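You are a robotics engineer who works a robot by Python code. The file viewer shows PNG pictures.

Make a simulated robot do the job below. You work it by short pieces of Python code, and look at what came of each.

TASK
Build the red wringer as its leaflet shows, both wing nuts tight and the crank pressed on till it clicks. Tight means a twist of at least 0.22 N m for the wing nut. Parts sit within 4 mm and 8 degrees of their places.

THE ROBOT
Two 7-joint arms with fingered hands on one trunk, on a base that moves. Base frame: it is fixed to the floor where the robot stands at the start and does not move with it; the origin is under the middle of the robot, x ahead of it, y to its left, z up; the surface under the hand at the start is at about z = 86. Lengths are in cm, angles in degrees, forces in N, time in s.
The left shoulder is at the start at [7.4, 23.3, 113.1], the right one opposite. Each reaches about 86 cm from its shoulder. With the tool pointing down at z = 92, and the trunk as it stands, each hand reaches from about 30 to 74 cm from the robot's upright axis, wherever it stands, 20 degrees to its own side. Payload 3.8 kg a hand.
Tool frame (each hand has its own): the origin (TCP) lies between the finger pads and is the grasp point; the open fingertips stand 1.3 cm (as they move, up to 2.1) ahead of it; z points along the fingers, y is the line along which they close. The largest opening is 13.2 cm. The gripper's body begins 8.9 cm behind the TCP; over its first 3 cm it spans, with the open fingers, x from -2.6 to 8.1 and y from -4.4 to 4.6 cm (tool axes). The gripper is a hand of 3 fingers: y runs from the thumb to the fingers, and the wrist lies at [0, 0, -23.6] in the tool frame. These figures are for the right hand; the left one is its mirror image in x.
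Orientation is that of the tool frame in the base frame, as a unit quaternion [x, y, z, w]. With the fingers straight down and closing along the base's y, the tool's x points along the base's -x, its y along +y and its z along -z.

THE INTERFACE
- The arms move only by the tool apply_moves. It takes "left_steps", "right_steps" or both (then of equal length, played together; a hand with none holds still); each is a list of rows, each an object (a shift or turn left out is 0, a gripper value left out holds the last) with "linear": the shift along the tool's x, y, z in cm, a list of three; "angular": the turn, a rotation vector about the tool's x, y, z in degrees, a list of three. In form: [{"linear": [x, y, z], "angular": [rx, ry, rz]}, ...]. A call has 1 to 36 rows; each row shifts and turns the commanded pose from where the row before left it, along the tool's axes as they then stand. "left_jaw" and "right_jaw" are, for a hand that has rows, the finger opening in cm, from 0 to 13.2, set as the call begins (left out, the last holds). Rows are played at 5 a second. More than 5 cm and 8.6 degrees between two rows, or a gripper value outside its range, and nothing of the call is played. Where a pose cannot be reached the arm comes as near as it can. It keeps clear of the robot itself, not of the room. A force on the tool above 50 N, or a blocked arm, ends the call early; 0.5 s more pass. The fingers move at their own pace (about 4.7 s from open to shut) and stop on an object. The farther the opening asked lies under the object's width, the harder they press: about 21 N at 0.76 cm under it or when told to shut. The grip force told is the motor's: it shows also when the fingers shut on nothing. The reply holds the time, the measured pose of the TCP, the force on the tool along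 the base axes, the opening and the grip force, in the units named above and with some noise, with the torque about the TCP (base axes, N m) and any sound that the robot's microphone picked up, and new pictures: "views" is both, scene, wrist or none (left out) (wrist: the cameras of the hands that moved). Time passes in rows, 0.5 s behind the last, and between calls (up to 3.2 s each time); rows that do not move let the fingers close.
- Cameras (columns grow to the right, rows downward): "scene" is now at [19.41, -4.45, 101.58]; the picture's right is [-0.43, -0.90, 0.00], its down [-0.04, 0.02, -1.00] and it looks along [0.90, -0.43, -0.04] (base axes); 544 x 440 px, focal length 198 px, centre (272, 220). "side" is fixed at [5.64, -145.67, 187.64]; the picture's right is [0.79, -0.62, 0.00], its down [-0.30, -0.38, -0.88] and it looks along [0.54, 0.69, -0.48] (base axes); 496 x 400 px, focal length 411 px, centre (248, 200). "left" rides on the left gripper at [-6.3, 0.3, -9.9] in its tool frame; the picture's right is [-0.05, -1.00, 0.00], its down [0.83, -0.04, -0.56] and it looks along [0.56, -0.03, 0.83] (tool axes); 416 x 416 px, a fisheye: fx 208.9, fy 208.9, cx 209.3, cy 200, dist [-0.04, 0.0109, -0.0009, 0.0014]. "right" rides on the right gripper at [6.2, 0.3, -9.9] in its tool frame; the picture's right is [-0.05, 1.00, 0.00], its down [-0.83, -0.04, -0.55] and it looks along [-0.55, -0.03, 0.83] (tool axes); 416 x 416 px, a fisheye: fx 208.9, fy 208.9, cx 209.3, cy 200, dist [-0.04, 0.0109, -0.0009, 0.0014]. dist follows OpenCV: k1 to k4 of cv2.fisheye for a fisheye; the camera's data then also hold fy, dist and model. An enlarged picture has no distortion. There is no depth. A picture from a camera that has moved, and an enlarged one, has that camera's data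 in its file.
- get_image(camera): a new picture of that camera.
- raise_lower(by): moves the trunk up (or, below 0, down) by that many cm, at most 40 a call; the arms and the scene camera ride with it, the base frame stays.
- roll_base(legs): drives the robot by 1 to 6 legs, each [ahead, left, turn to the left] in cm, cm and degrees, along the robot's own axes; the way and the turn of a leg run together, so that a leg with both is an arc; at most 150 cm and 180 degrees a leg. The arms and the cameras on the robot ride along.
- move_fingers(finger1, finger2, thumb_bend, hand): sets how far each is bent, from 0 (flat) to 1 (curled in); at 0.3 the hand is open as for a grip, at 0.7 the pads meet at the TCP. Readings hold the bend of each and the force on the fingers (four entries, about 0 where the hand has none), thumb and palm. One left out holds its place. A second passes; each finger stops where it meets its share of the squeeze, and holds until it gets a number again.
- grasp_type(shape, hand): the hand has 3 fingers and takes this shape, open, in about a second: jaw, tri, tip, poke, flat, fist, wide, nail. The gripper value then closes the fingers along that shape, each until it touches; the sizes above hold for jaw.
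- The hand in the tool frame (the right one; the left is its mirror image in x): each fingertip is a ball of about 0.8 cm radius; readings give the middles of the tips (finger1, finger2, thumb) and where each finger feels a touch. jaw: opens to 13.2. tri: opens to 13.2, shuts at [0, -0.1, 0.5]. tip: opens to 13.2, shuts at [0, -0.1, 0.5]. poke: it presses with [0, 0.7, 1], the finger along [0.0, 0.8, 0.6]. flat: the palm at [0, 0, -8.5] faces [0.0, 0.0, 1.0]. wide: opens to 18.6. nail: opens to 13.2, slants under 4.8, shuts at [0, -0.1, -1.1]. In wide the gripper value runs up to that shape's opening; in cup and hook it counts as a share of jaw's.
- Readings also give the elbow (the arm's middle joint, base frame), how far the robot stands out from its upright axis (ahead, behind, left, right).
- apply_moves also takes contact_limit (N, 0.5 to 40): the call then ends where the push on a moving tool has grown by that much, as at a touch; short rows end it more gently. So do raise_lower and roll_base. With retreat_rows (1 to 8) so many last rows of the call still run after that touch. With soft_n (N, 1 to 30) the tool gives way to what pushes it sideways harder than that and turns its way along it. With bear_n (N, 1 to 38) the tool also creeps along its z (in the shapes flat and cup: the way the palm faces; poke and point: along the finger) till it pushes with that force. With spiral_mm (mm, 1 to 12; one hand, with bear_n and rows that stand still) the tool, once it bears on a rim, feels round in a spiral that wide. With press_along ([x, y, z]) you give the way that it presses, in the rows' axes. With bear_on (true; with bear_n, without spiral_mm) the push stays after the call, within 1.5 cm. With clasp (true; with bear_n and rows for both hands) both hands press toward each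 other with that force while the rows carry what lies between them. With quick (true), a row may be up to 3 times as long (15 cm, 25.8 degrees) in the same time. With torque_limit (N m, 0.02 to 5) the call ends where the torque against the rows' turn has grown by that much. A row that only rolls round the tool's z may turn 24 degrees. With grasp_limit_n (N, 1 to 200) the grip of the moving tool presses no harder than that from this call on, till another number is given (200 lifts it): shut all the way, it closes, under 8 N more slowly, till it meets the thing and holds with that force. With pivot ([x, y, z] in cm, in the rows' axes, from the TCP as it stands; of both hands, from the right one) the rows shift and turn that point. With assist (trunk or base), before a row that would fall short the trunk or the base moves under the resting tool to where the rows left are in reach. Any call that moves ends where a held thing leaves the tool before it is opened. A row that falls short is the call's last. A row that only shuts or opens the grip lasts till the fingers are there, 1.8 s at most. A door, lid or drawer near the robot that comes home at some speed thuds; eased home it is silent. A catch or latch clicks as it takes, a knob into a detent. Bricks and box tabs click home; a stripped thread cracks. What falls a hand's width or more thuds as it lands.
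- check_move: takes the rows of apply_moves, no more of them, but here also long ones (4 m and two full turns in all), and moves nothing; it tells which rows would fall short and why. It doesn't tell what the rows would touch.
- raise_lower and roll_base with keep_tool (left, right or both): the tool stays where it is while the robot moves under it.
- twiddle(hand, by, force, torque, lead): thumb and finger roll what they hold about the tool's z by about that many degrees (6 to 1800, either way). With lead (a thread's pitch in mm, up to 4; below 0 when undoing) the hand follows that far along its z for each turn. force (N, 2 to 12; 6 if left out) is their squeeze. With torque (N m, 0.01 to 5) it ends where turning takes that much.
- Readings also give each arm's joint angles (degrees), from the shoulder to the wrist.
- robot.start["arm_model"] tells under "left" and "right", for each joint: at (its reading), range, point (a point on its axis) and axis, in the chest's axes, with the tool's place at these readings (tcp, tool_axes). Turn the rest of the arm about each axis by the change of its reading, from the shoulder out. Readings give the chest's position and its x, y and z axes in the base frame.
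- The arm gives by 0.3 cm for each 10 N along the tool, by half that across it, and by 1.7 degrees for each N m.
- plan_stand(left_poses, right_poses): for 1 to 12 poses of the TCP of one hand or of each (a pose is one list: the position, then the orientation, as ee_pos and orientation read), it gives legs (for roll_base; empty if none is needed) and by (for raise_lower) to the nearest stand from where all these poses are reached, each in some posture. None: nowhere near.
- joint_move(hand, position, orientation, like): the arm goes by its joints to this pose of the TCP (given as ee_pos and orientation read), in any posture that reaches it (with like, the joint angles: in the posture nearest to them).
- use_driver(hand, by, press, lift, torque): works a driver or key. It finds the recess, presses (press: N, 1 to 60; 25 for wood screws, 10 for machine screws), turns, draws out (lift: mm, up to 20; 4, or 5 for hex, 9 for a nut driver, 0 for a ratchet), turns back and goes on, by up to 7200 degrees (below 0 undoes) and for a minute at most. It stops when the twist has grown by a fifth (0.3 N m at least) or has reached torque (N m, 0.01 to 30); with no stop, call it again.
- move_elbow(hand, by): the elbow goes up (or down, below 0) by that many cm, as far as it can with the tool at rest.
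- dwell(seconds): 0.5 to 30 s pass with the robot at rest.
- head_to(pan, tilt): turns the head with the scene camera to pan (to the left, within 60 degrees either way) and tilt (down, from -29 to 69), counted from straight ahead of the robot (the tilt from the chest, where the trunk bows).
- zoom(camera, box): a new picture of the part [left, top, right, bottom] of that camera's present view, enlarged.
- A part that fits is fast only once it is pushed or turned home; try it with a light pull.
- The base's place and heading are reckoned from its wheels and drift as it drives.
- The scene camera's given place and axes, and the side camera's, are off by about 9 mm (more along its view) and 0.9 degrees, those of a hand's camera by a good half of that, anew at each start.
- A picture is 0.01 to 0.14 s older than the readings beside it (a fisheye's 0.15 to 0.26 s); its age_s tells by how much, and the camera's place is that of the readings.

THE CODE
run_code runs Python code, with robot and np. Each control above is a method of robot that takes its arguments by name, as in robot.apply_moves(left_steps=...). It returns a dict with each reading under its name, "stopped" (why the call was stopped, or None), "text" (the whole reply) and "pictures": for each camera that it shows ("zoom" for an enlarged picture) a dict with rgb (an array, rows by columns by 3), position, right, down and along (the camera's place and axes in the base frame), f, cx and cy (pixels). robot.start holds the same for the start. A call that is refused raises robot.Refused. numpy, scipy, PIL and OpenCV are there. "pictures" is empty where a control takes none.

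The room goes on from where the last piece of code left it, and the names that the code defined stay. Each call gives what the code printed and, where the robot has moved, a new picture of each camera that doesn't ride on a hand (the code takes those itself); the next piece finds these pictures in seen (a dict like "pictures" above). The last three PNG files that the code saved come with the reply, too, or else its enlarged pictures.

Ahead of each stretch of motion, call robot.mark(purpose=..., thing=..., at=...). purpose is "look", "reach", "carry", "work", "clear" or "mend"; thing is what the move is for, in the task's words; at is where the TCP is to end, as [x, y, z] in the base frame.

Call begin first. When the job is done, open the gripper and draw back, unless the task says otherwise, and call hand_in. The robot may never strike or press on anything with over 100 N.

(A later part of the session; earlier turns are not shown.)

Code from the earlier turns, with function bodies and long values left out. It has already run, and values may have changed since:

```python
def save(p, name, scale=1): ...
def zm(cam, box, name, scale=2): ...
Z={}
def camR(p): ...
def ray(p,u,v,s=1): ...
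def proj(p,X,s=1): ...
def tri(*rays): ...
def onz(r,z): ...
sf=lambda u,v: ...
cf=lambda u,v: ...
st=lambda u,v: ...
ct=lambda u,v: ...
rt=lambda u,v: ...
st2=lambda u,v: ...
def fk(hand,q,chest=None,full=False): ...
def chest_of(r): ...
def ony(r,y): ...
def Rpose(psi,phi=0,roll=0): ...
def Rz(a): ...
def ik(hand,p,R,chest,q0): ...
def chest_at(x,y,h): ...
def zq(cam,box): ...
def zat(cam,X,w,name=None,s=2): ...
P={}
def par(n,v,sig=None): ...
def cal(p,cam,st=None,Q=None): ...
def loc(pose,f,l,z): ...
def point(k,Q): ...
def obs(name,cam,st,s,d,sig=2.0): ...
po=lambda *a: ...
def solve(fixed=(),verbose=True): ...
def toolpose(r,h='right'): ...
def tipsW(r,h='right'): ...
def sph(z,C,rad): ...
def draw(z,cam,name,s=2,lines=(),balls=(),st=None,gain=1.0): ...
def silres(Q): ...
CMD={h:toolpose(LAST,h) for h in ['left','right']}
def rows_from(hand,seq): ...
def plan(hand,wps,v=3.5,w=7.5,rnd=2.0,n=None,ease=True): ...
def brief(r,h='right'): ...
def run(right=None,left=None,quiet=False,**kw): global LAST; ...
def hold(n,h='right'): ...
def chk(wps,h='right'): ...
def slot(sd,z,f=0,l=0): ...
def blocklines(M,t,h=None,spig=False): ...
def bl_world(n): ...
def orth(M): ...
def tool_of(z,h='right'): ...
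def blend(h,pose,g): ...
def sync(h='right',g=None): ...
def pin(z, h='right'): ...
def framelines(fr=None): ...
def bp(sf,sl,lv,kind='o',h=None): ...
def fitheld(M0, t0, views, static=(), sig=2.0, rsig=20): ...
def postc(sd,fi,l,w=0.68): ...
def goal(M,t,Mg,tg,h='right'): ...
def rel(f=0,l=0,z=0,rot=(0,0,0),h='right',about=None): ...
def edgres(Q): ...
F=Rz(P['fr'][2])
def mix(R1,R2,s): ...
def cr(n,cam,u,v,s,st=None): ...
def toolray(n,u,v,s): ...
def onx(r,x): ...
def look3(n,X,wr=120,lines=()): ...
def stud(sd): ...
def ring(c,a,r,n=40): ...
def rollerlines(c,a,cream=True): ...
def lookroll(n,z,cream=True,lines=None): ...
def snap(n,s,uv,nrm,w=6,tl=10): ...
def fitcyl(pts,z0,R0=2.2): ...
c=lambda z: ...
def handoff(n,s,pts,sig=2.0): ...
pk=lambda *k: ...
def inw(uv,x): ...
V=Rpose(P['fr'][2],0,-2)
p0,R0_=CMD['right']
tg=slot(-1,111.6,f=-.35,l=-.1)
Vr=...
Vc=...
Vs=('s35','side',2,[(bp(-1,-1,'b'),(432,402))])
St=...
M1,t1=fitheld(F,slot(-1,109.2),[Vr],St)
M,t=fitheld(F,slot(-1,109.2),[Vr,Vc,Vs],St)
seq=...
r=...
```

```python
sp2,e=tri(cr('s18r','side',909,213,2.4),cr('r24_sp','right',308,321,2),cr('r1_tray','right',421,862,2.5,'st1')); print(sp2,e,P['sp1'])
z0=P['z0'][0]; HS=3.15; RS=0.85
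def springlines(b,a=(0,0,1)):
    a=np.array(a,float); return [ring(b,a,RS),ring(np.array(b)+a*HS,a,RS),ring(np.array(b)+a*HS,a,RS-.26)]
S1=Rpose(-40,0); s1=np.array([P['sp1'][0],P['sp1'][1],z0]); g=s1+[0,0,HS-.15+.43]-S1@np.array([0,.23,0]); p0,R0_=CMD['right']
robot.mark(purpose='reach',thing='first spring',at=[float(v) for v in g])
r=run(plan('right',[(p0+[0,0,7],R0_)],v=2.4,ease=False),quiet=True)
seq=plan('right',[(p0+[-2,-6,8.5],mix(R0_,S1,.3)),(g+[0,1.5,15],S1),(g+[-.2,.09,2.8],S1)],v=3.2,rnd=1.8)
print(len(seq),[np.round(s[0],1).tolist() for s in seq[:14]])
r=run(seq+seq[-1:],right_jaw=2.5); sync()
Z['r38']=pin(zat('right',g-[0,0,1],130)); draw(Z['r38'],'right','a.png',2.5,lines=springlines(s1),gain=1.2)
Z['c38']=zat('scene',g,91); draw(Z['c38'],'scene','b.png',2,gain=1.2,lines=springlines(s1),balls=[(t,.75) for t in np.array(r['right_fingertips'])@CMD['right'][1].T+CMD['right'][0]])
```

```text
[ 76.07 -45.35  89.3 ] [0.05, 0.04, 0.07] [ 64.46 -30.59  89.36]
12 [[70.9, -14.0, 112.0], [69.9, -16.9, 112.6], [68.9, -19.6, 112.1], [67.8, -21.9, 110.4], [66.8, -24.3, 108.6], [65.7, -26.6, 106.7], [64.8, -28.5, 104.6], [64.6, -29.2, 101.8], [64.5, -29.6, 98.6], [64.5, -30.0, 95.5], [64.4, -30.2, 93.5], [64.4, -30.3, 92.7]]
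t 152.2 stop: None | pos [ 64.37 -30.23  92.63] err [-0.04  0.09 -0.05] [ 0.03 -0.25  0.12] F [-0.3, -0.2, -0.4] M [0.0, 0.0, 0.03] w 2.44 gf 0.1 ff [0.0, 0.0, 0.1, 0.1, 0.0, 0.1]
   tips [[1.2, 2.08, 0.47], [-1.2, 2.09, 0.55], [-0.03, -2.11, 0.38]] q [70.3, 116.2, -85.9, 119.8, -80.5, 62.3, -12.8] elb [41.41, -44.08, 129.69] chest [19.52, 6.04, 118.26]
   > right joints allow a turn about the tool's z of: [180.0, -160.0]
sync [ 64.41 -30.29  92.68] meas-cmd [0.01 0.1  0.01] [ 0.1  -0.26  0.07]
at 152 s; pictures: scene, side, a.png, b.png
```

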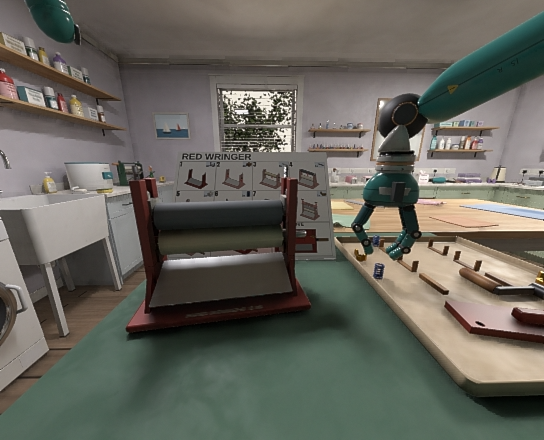

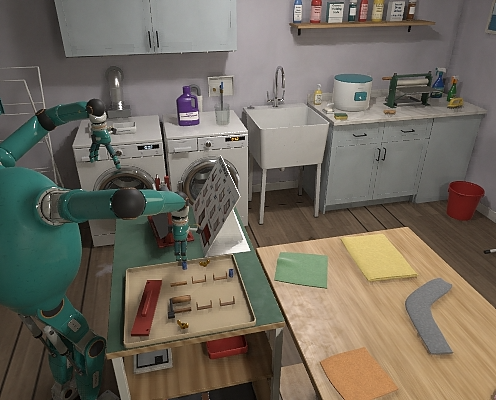

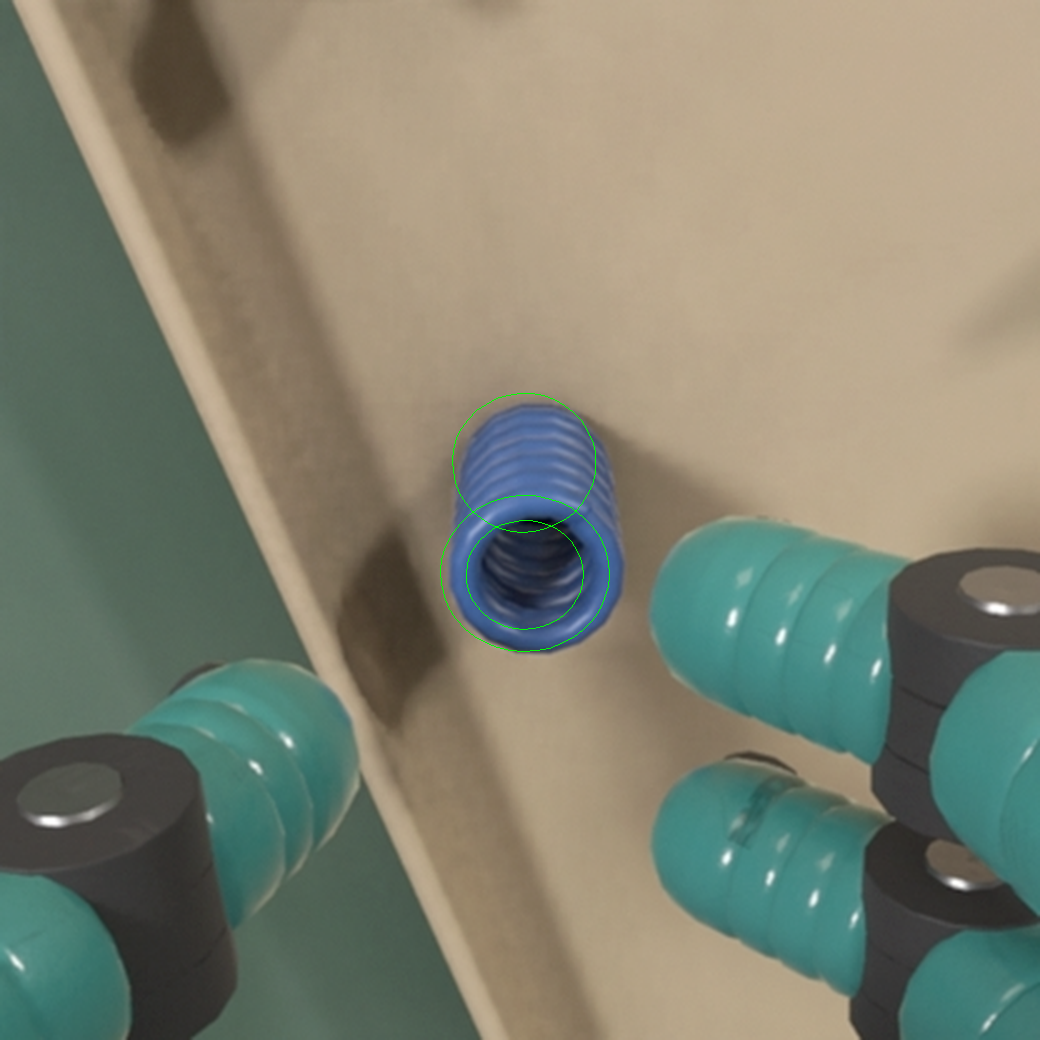

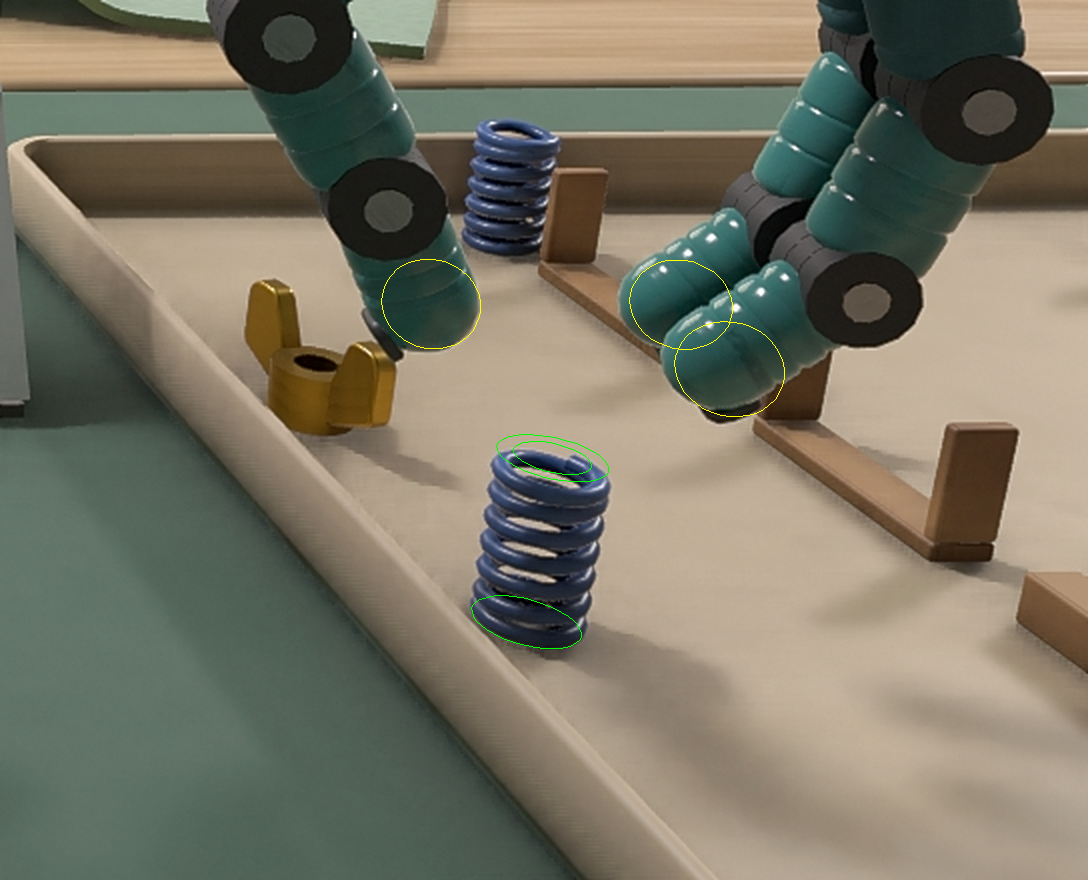

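```python
HS=3.02
off=handoff('r38',2.5,[(s1+[0,0,2.88],(537,572)),(s1+[0,0,.14]+S1[:,0]*.86,(535,405))]); off[2]=0.0
o,d=cr('r38','right',537,572,2.5); off=(s1+[0,0,2.88])-onz((o,d),z0+2.88); print(off)
S1=Rpose(-40,0,-2); g=s1+[0,0,2.82+.45]-S1@np.array([0,.2,0])-off
r=run(plan('right',[(g+[0,0,1.9],S1),(g,S1)],v=.7,rnd=0)+[(g,S1)],contact_limit=2.5,quiet=True)
Z['r39']=pin(zat('right',g-[0,0,.5],110)); draw(Z['r39'],'right','a.png',2,gain=1.2,lines=springlines(s1-off))
Z['c39']=zat('scene',g,91); draw(Z['c39'],'scene','b.png',2,gain=1.2,lines=springlines(s1),balls=[(t+off,.75) for t in np.array(r['right_fingertips'])@CMD['right'][1].T+CMD['right'][0]])
```

```text
hand off [ 0.16  0.03  0.04  0.04 -0.07  0.02] rms 1.2744172129063487
[0.13 0.04 0.  ]
at 154 s; pictures: scene, side, a.png, b.png
```

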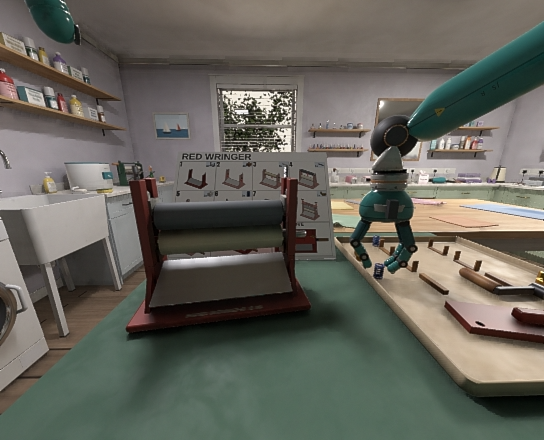

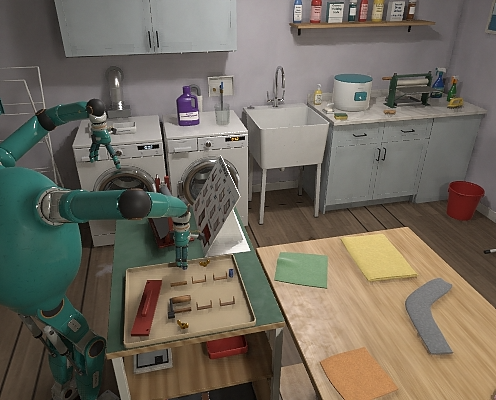

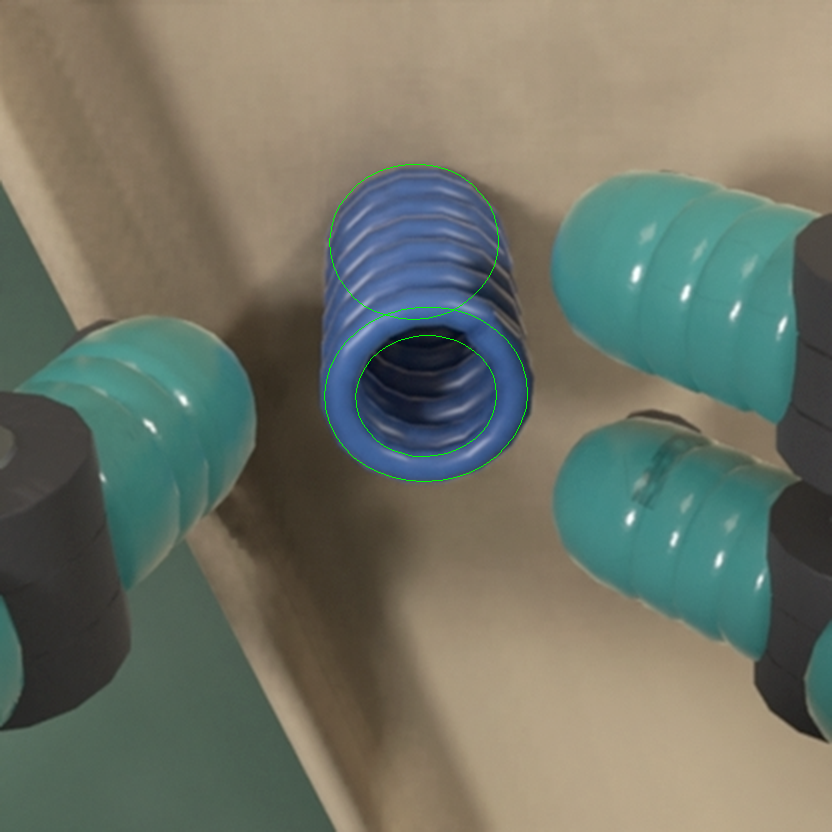

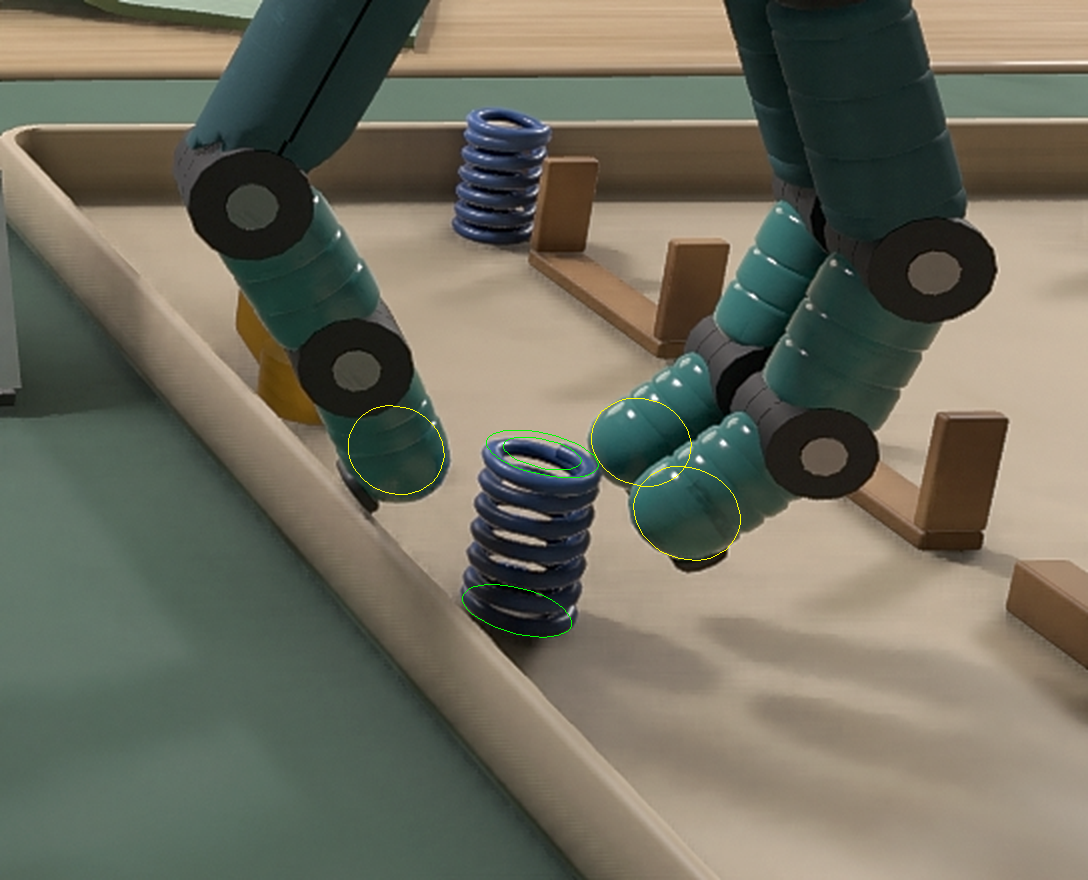

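```python
r=run(hold(1),right_jaw=0,grasp_limit_n=7)
Z['r40']=pin(zat('right',g-[0,0,.5],110)); draw(Z['r40'],'right','a.png',2,gain=1.2,lines=springlines(s1-off))
Z['c40']=zat('scene',g,91); draw(Z['c40'],'scene','b.png',1.5,gain=1.2,lines=springlines(s1))
```

```text
t 155.4 stop: None | pos [ 64.53 -30.35  89.64] err [ 0.08  0.12 -0.07] [-0.02  0.14  0.12] F [0.7, 0.4, -0.5] M [-0.01, -0.02, 0.01] w 0.79 gf 5.3 ff [3.3, 2.0, 0.0, 0.0, 4.7, 0.0]
   tips [[1.21, 1.25, 0.52], [-1.2, 1.2, 0.5], [0.02, -1.28, 0.4]] q [67.6, 112.2, -87.2, 118.0, -83.5, 60.6, -10.7] elb [43.45, -43.78, 128.39] chest [19.52, 6.04, 118.26]
   > left_mean force: [0.06, 0.08, -0.1]
   > right_mean force: [-0.04, -0.1, 0.28]
   > right_touch: [[0.75, 0.74, 0.48], [-0.74, 0.78, 0.51], [-0.1, -0.67, 0.48]]
   > right joints allow a turn about the tool's z of: [180.0, -160.0]
at 155 s; pictures: scene, side, a.png, b.png
```

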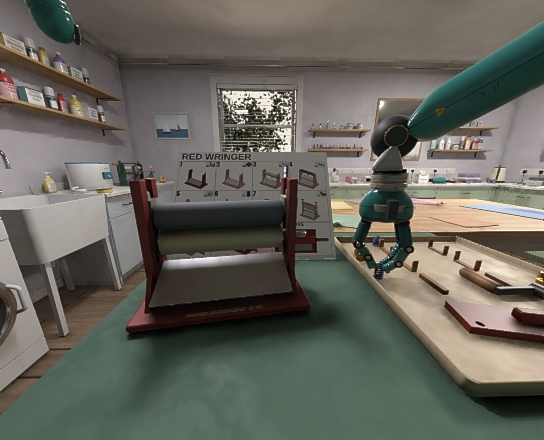

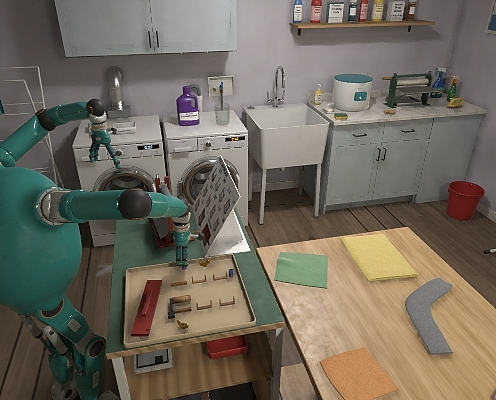

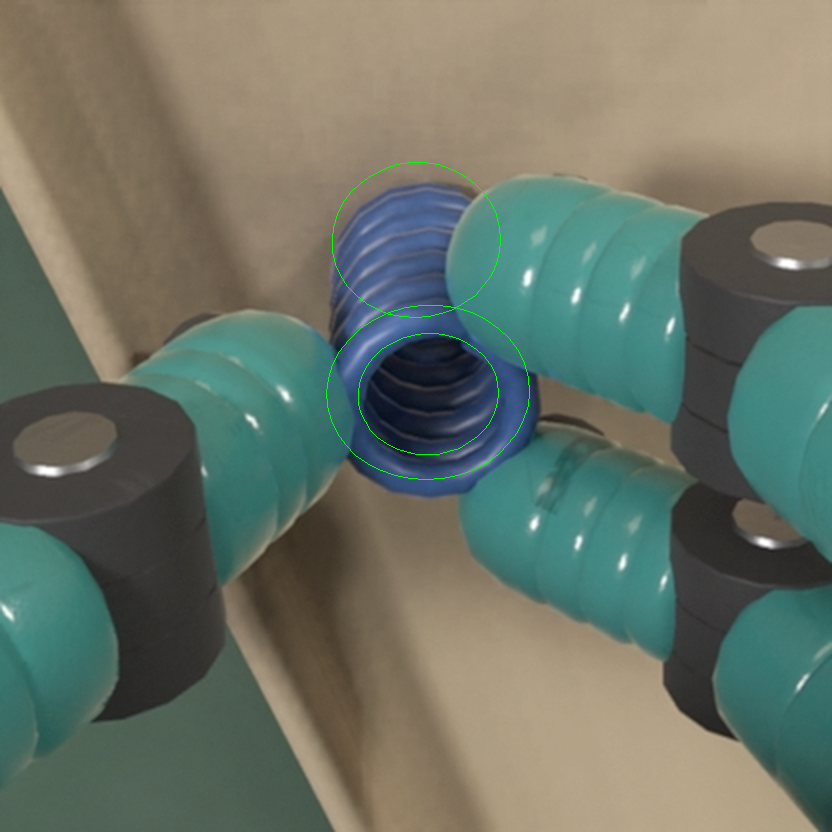

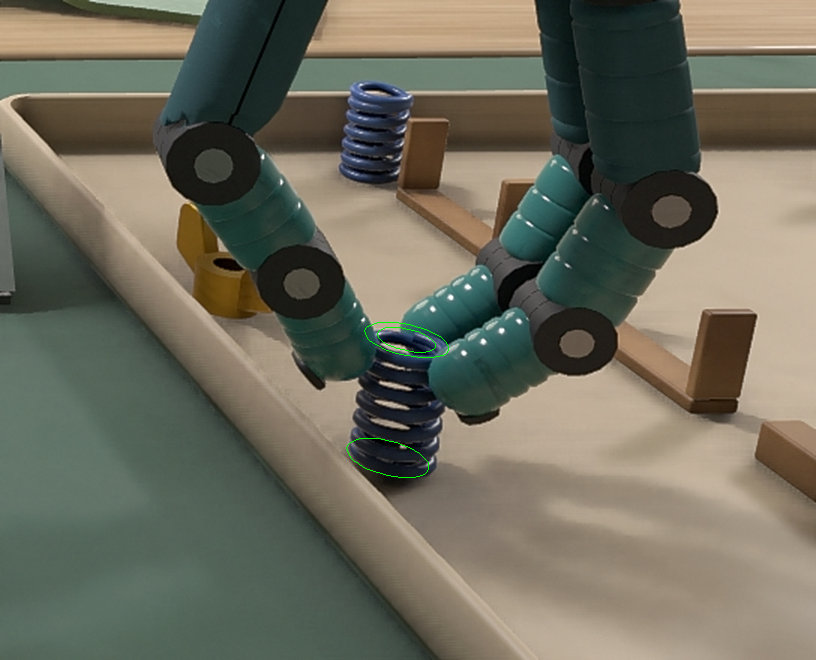

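```python
V=Rpose(P['fr'][2],0,-2); p0,R0_=CMD['right']; tg=slot(1,110.5,f=-.2,l=.03)
robot.mark(purpose='carry',thing='first spring',at=[float(v) for v in slot(1,108)])
seq=[(p0+[0,0,z],R0_) for z in (.4,)]+plan('right',[(p0+[0,0,9],R0_),([64,-19,112],mix(R0_,V,.5)),(tg+[-2,-4,4],V),(tg+[0,0,3],V),(tg,V)],v=3,rnd=1.6)
print([np.round(s[0],1).tolist() for s in seq[7:]])
r=run(seq+seq[-1:]*2); sync()
look3('41',slot(1,107.3),wr=130,lines=framelines()+springlines(slot(1,107.2)))
```

```text
[[64.2, -24.2, 106.0], [64.1, -22.3, 108.2], [64.1, -20.4, 110.3], [64.5, -18.3, 111.8], [65.5, -15.8, 112.3], [66.8, -13.2, 112.6], [68.0, -10.6, 112.9], [69.2, -8.0, 113.1], [70.5, -5.4, 113.4], [71.7, -2.9, 113.6], [72.9, -0.3, 113.9], [74.2, 2.3, 114.2], [75.4, 4.9, 114.3], [76.6, 7.4, 114.0], [77.5, 9.2, 112.7], [77.7, 9.5, 111.2], [77.7, 9.5, 110.5]]
t 160.7 stop: None | pos [ 77.81   9.71 110.37] err [ 0.07  0.16 -0.13] [ 0.01 -0.17 -0.  ] F [-0.3, -0.4, -0.6] M [0.0, 0.01, -0.02] w 0.79 gf 6.7 ff [3.8, 2.7, 0.1, 0.0, 5.7, 0.1]
   tips [[1.2, 1.32, 0.62], [-1.2, 1.2, 0.5], [0.02, -1.28, 0.4]] q [105.8, 47.5, -76.4, 68.4, -76.8, 100.2, -9.7] elb [62.61, -14.4, 129.2] chest [19.43, 6.0, 118.32]
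   > left_mean force: [0.18, -0.15, -0.09]
   > right_mean force: [-0.02, 0.39, -0.42]
   > right_touch: [[0.8, 0.73, 0.43], [-0.73, 0.79, 0.55], [-0.06, -0.65, 0.37]]
   > right joints allow a turn about the tool's z of: [180.0, -160.0]
sync [ 77.74   9.57 110.47] meas-cmd [ 0.03  0.1  -0.12] [-0.02 -0.12  0.  ]
at 161 s; pictures: scene, side, a.png, b.png, c.png
```

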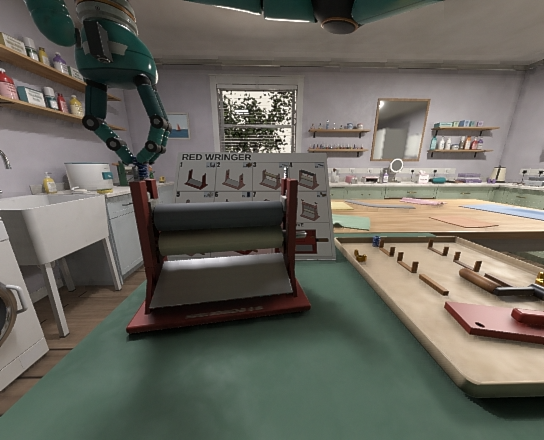

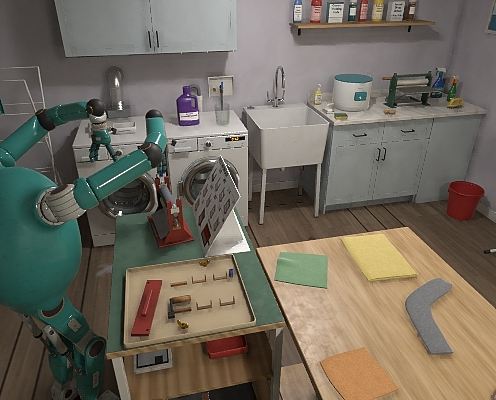

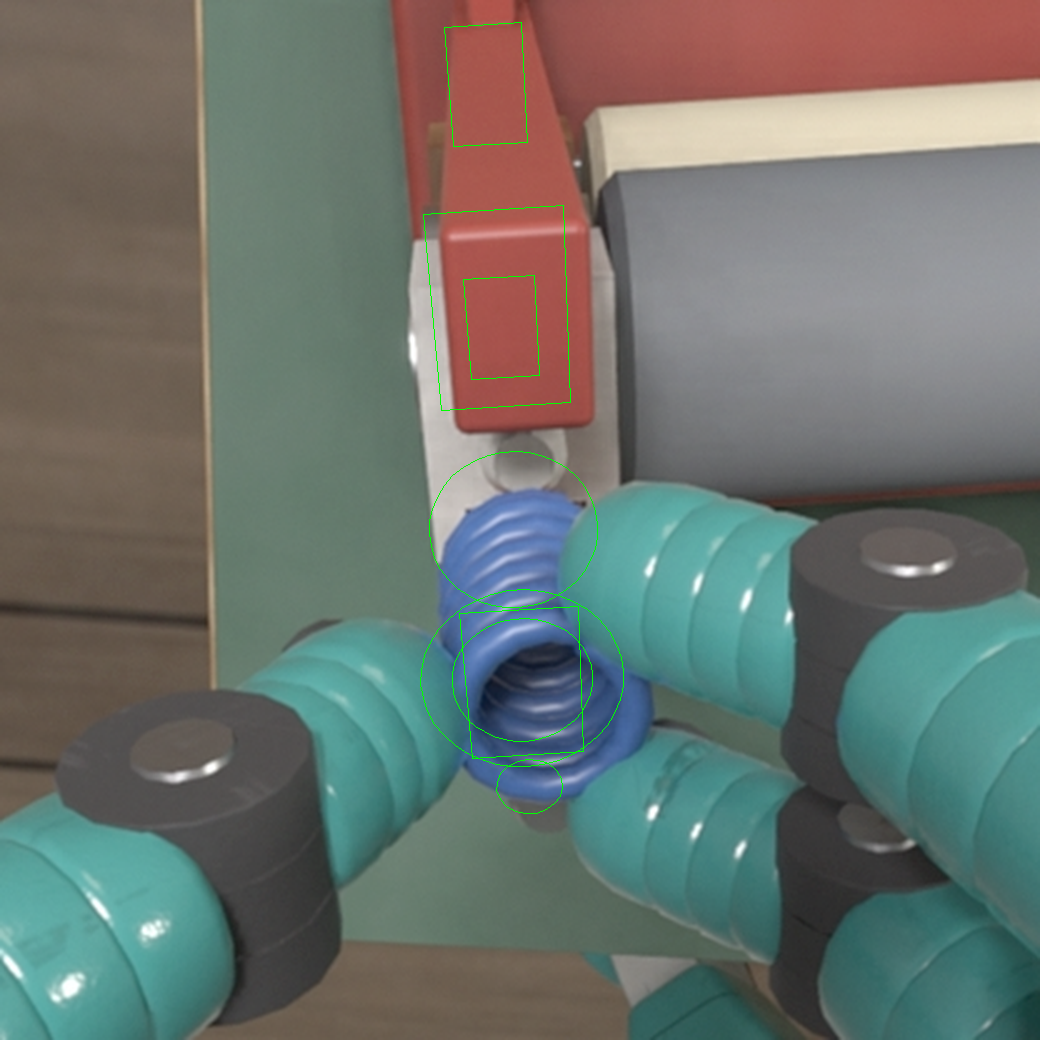

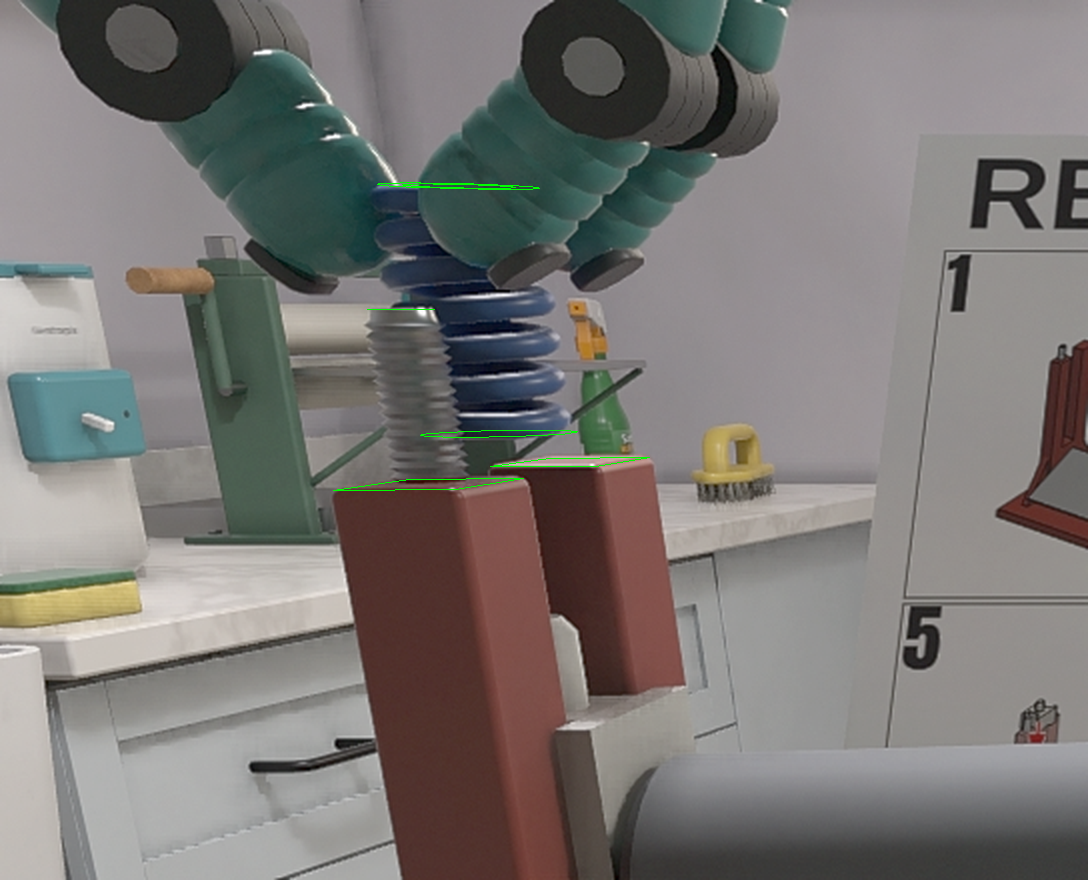

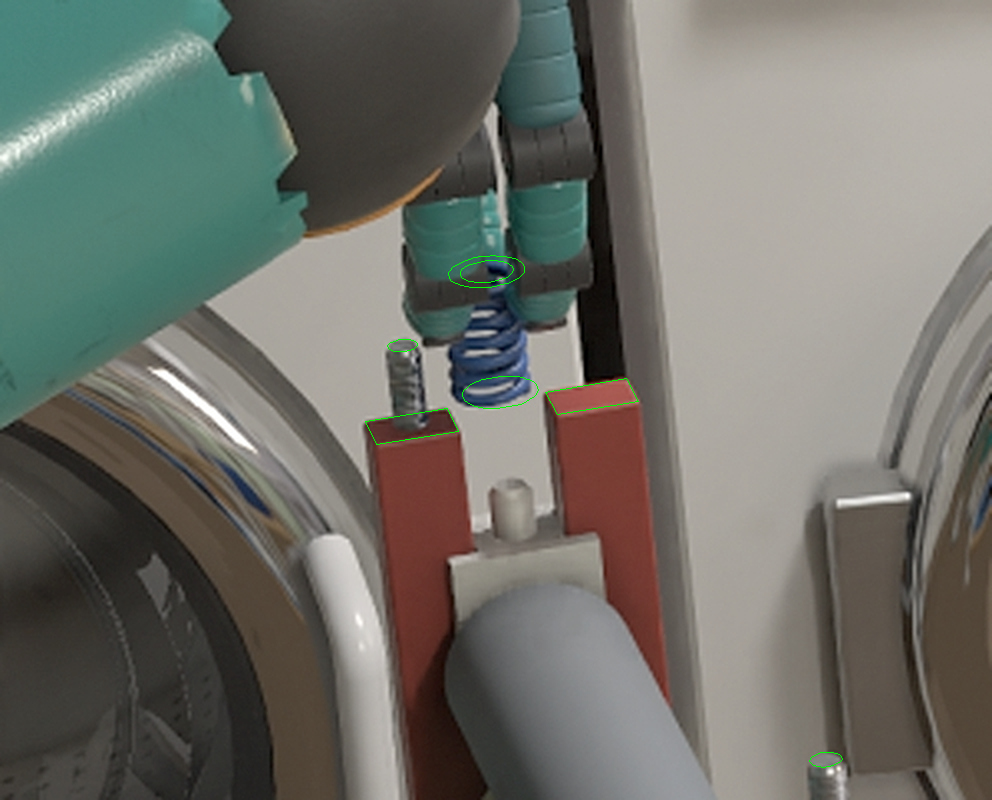

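```python
off=handoff('r41',2.5,[(postc(1,2,1),(439,229)),(postc(1,2,-1),(587,221)),(postc(1,1,1),(455,434)),(postc(1,1,-1),(595,427))])
o,d=cr('r41','right',523,463,2.5); sg,e=tri((o+off,d),cr('s41','side',510,486,2)); print(F.T@(sg-slot(1,0)),e)
top=onz((o+off,cr('r41','right',548,706,2.5)[1]),107.2+2.88); print('top',F.T@(top-slot(1,0)))
fs,ls,_=F.T@(sg-slot(1,0))
b=slot(1,107.2,f=-.2,l=0)
c=lambda z:rel(.2+fs,ls,-z,(0,-2,0),about=b-off)
r=run([c(z) for z in [.1,.35,.7,1.1,1.5,1.85,2.1,2.2,2.2]],contact_limit=2.5)
look3('42',slot(1,106),wr=130,lines=springlines(slot(1,105.0,f=fs,l=ls)))
```

```text
hand off [ 0.18  0.12 -0.24  0.01 -0.02  0.03] rms 1.1649157771912195
[ -0.01   0.03 104.81] [0.02, 0.02]
top [ -0.06  -0.03 110.08]
t 162.7 stop: None | pos [ 77.87   9.65 108.26] err [ 0.04  0.07 -0.01] [-0.03  0.02  0.03] F [-0.4, -0.1, 0.3] M [0.02, -0.01, -0.03] w 0.79 gf 6.4 ff [3.7, 2.6, 0.1, 0.0, 5.8, 0.0]
   tips [[1.2, 1.32, 0.62], [-1.2, 1.2, 0.5], [0.02, -1.28, 0.4]] q [104.0, 48.2, -77.2, 72.1, -79.0, 97.3, -7.8] elb [62.62, -15.33, 128.33] chest [19.43, 6.0, 118.32]
   > right_touch: [[0.78, 0.7, 0.5], [-0.68, 0.75, 0.47], [-0.13, -0.57, 0.42]]
   > right joints allow a turn about the tool's z of: [180.0, -160.0]
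at 163 s; pictures: scene, side, a.png, b.png, c.png
```

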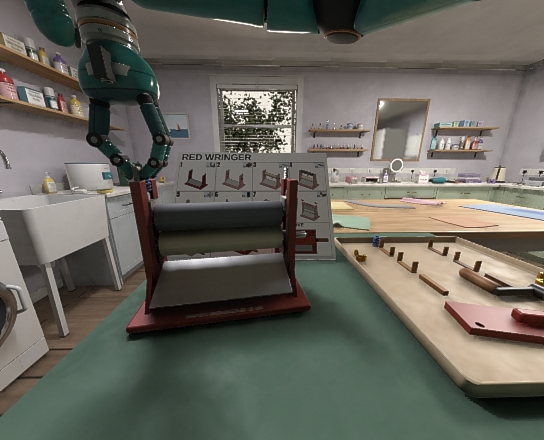

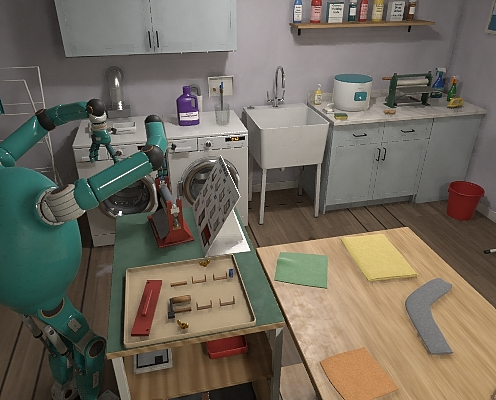

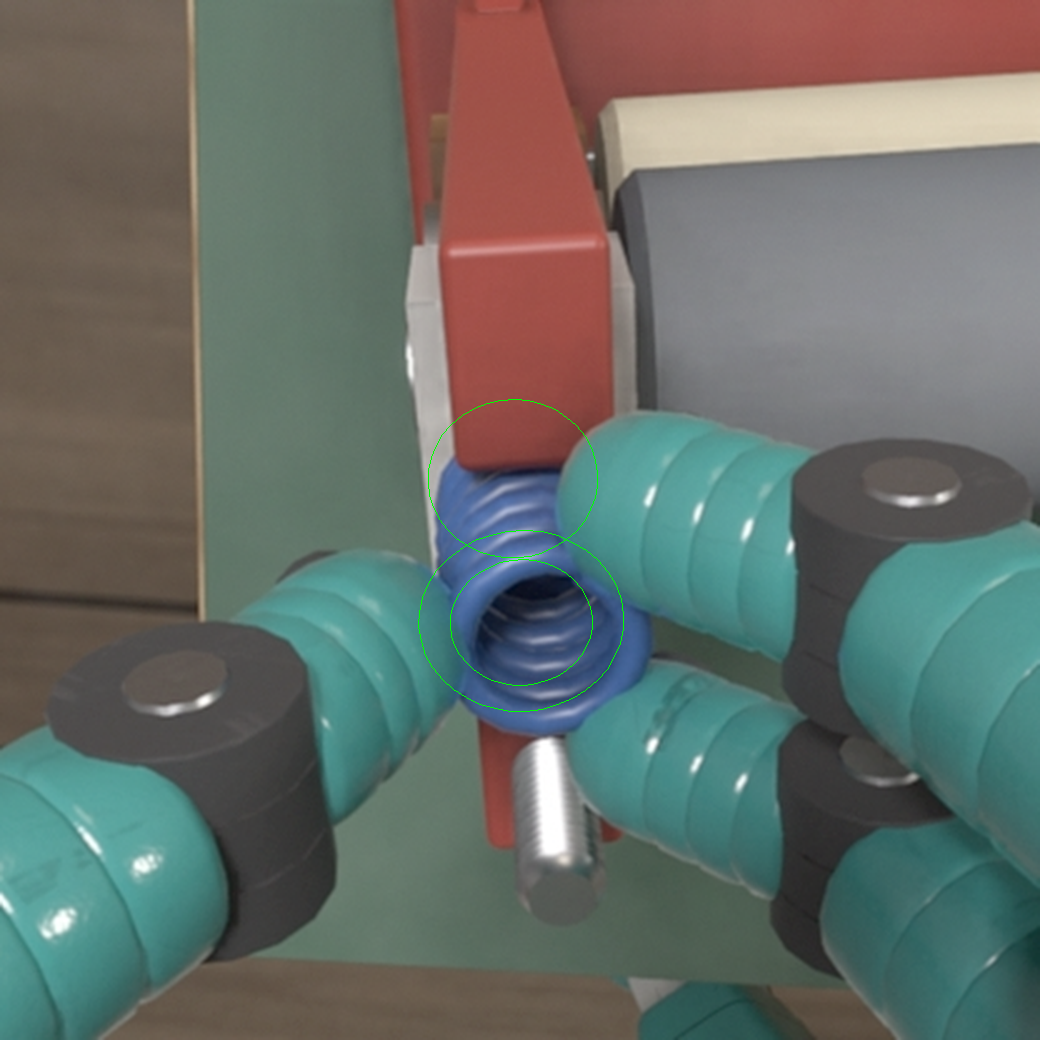

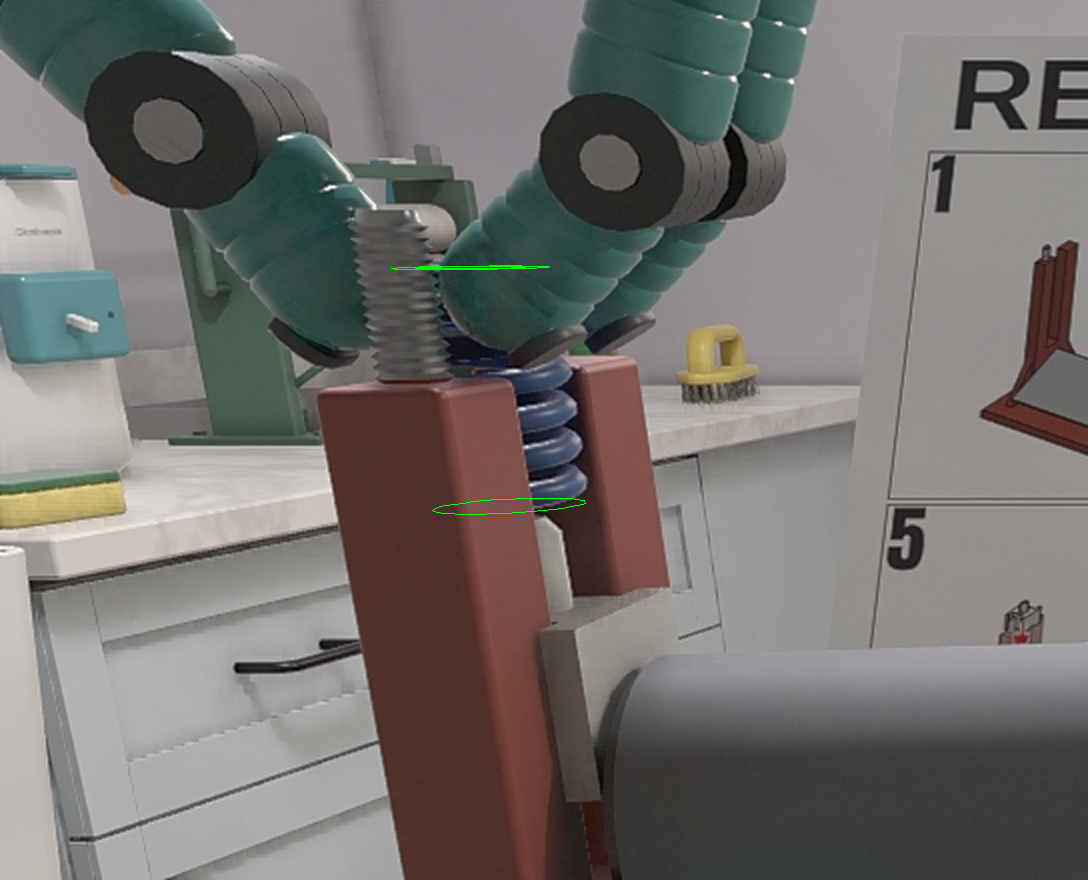

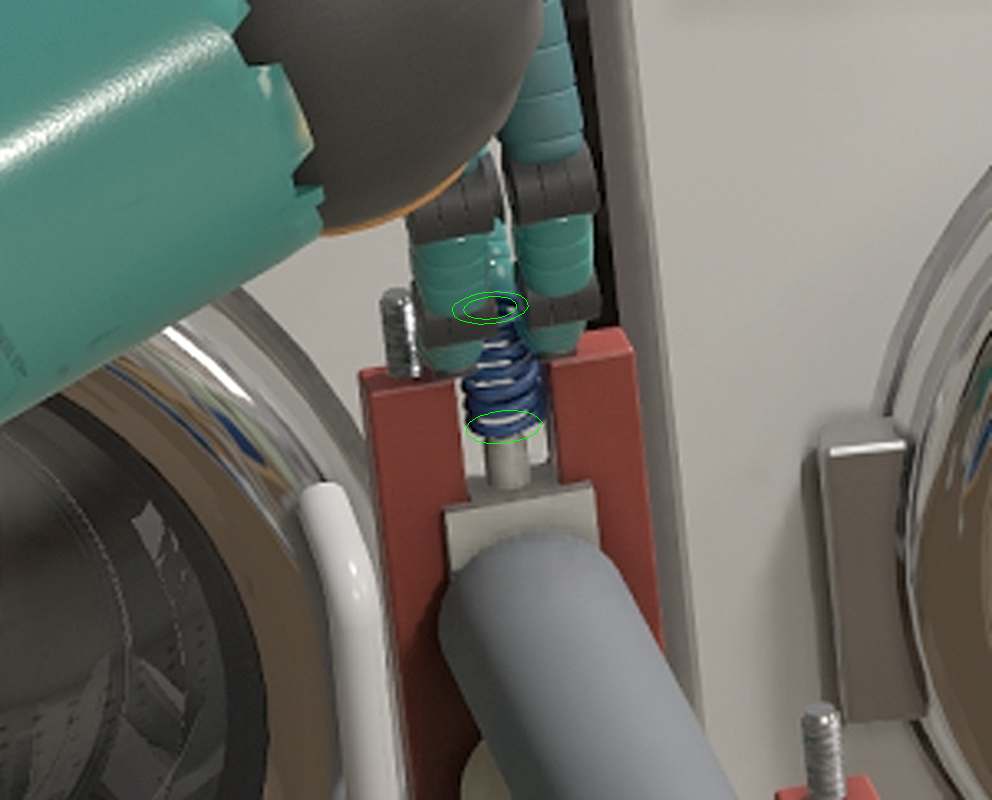

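```python
r=run([rel(0,0,-z) for z in [.12,.22,.3,.37,.42]],contact_limit=2.0)
Z['s43']=zat('side',slot(1,106),50); draw(Z['s43'],'side','d.png',2,gain=1.3)
robot.mark(purpose='clear',thing='first spring',at=[float(v) for v in slot(1,113)])
r=run(hold(1),right_jaw=1.7)
look3('44',slot(1,105.5),wr=130,lines=springlines(slot(1,103.6,f=fs,l=ls)))
```

```text
t 163.9 stop: None | pos [ 77.86   9.46 107.85] err [ 0.03 -0.12 -0.  ] [-0.03  0.02  0.03] F [0.7, -0.3, -0.4] M [0.0, -0.01, -0.03] w 0.79 gf 6.3 ff [3.7, 2.7, 0.1, 0.0, 5.8, 0.0]
   tips [[1.2, 1.32, 0.62], [-1.2, 1.2, 0.5], [0.02, -1.28, 0.4]] q [103.7, 48.2, -77.2, 72.3, -79.2, 96.9, -7.7] elb [62.26, -15.66, 128.31] chest [19.43, 6.0, 118.32]
   > right_touch: [[0.82, 0.65, 0.5], [-0.74, 0.77, 0.54], [-0.08, -0.62, 0.4]]
   > right joints allow a turn about the tool's z of: [180.0, -160.0]
t 165.0 stop: None | pos [ 77.86   9.47 107.86] err [ 0.03 -0.11  0.01] [-0.03  0.02  0.03] F [-0.6, 0.8, -0.4] M [-0.02, 0.0, -0.03] w 1.63 gf 0.1 ff [0.1, 0.0, 0.1, 0.0, 0.0, 0.0]
   tips [[1.15, 1.61, 0.66], [-1.23, 1.58, 0.64], [-0.12, -1.77, 0.35]] q [103.7, 48.2, -77.2, 72.3, -79.1, 96.9, -7.7] elb [62.26, -15.66, 128.31] chest [19.43, 6.0, 118.32]
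   > left_mean force: [-0.14, -0.04, -0.07]
   > right_mean force: [0.16, 0.2, 0.09]
   > right joints allow a turn about the tool's z of: [180.0, -160.0]
at 165 s; pictures: scene, side, a.png, b.png, c.png
```

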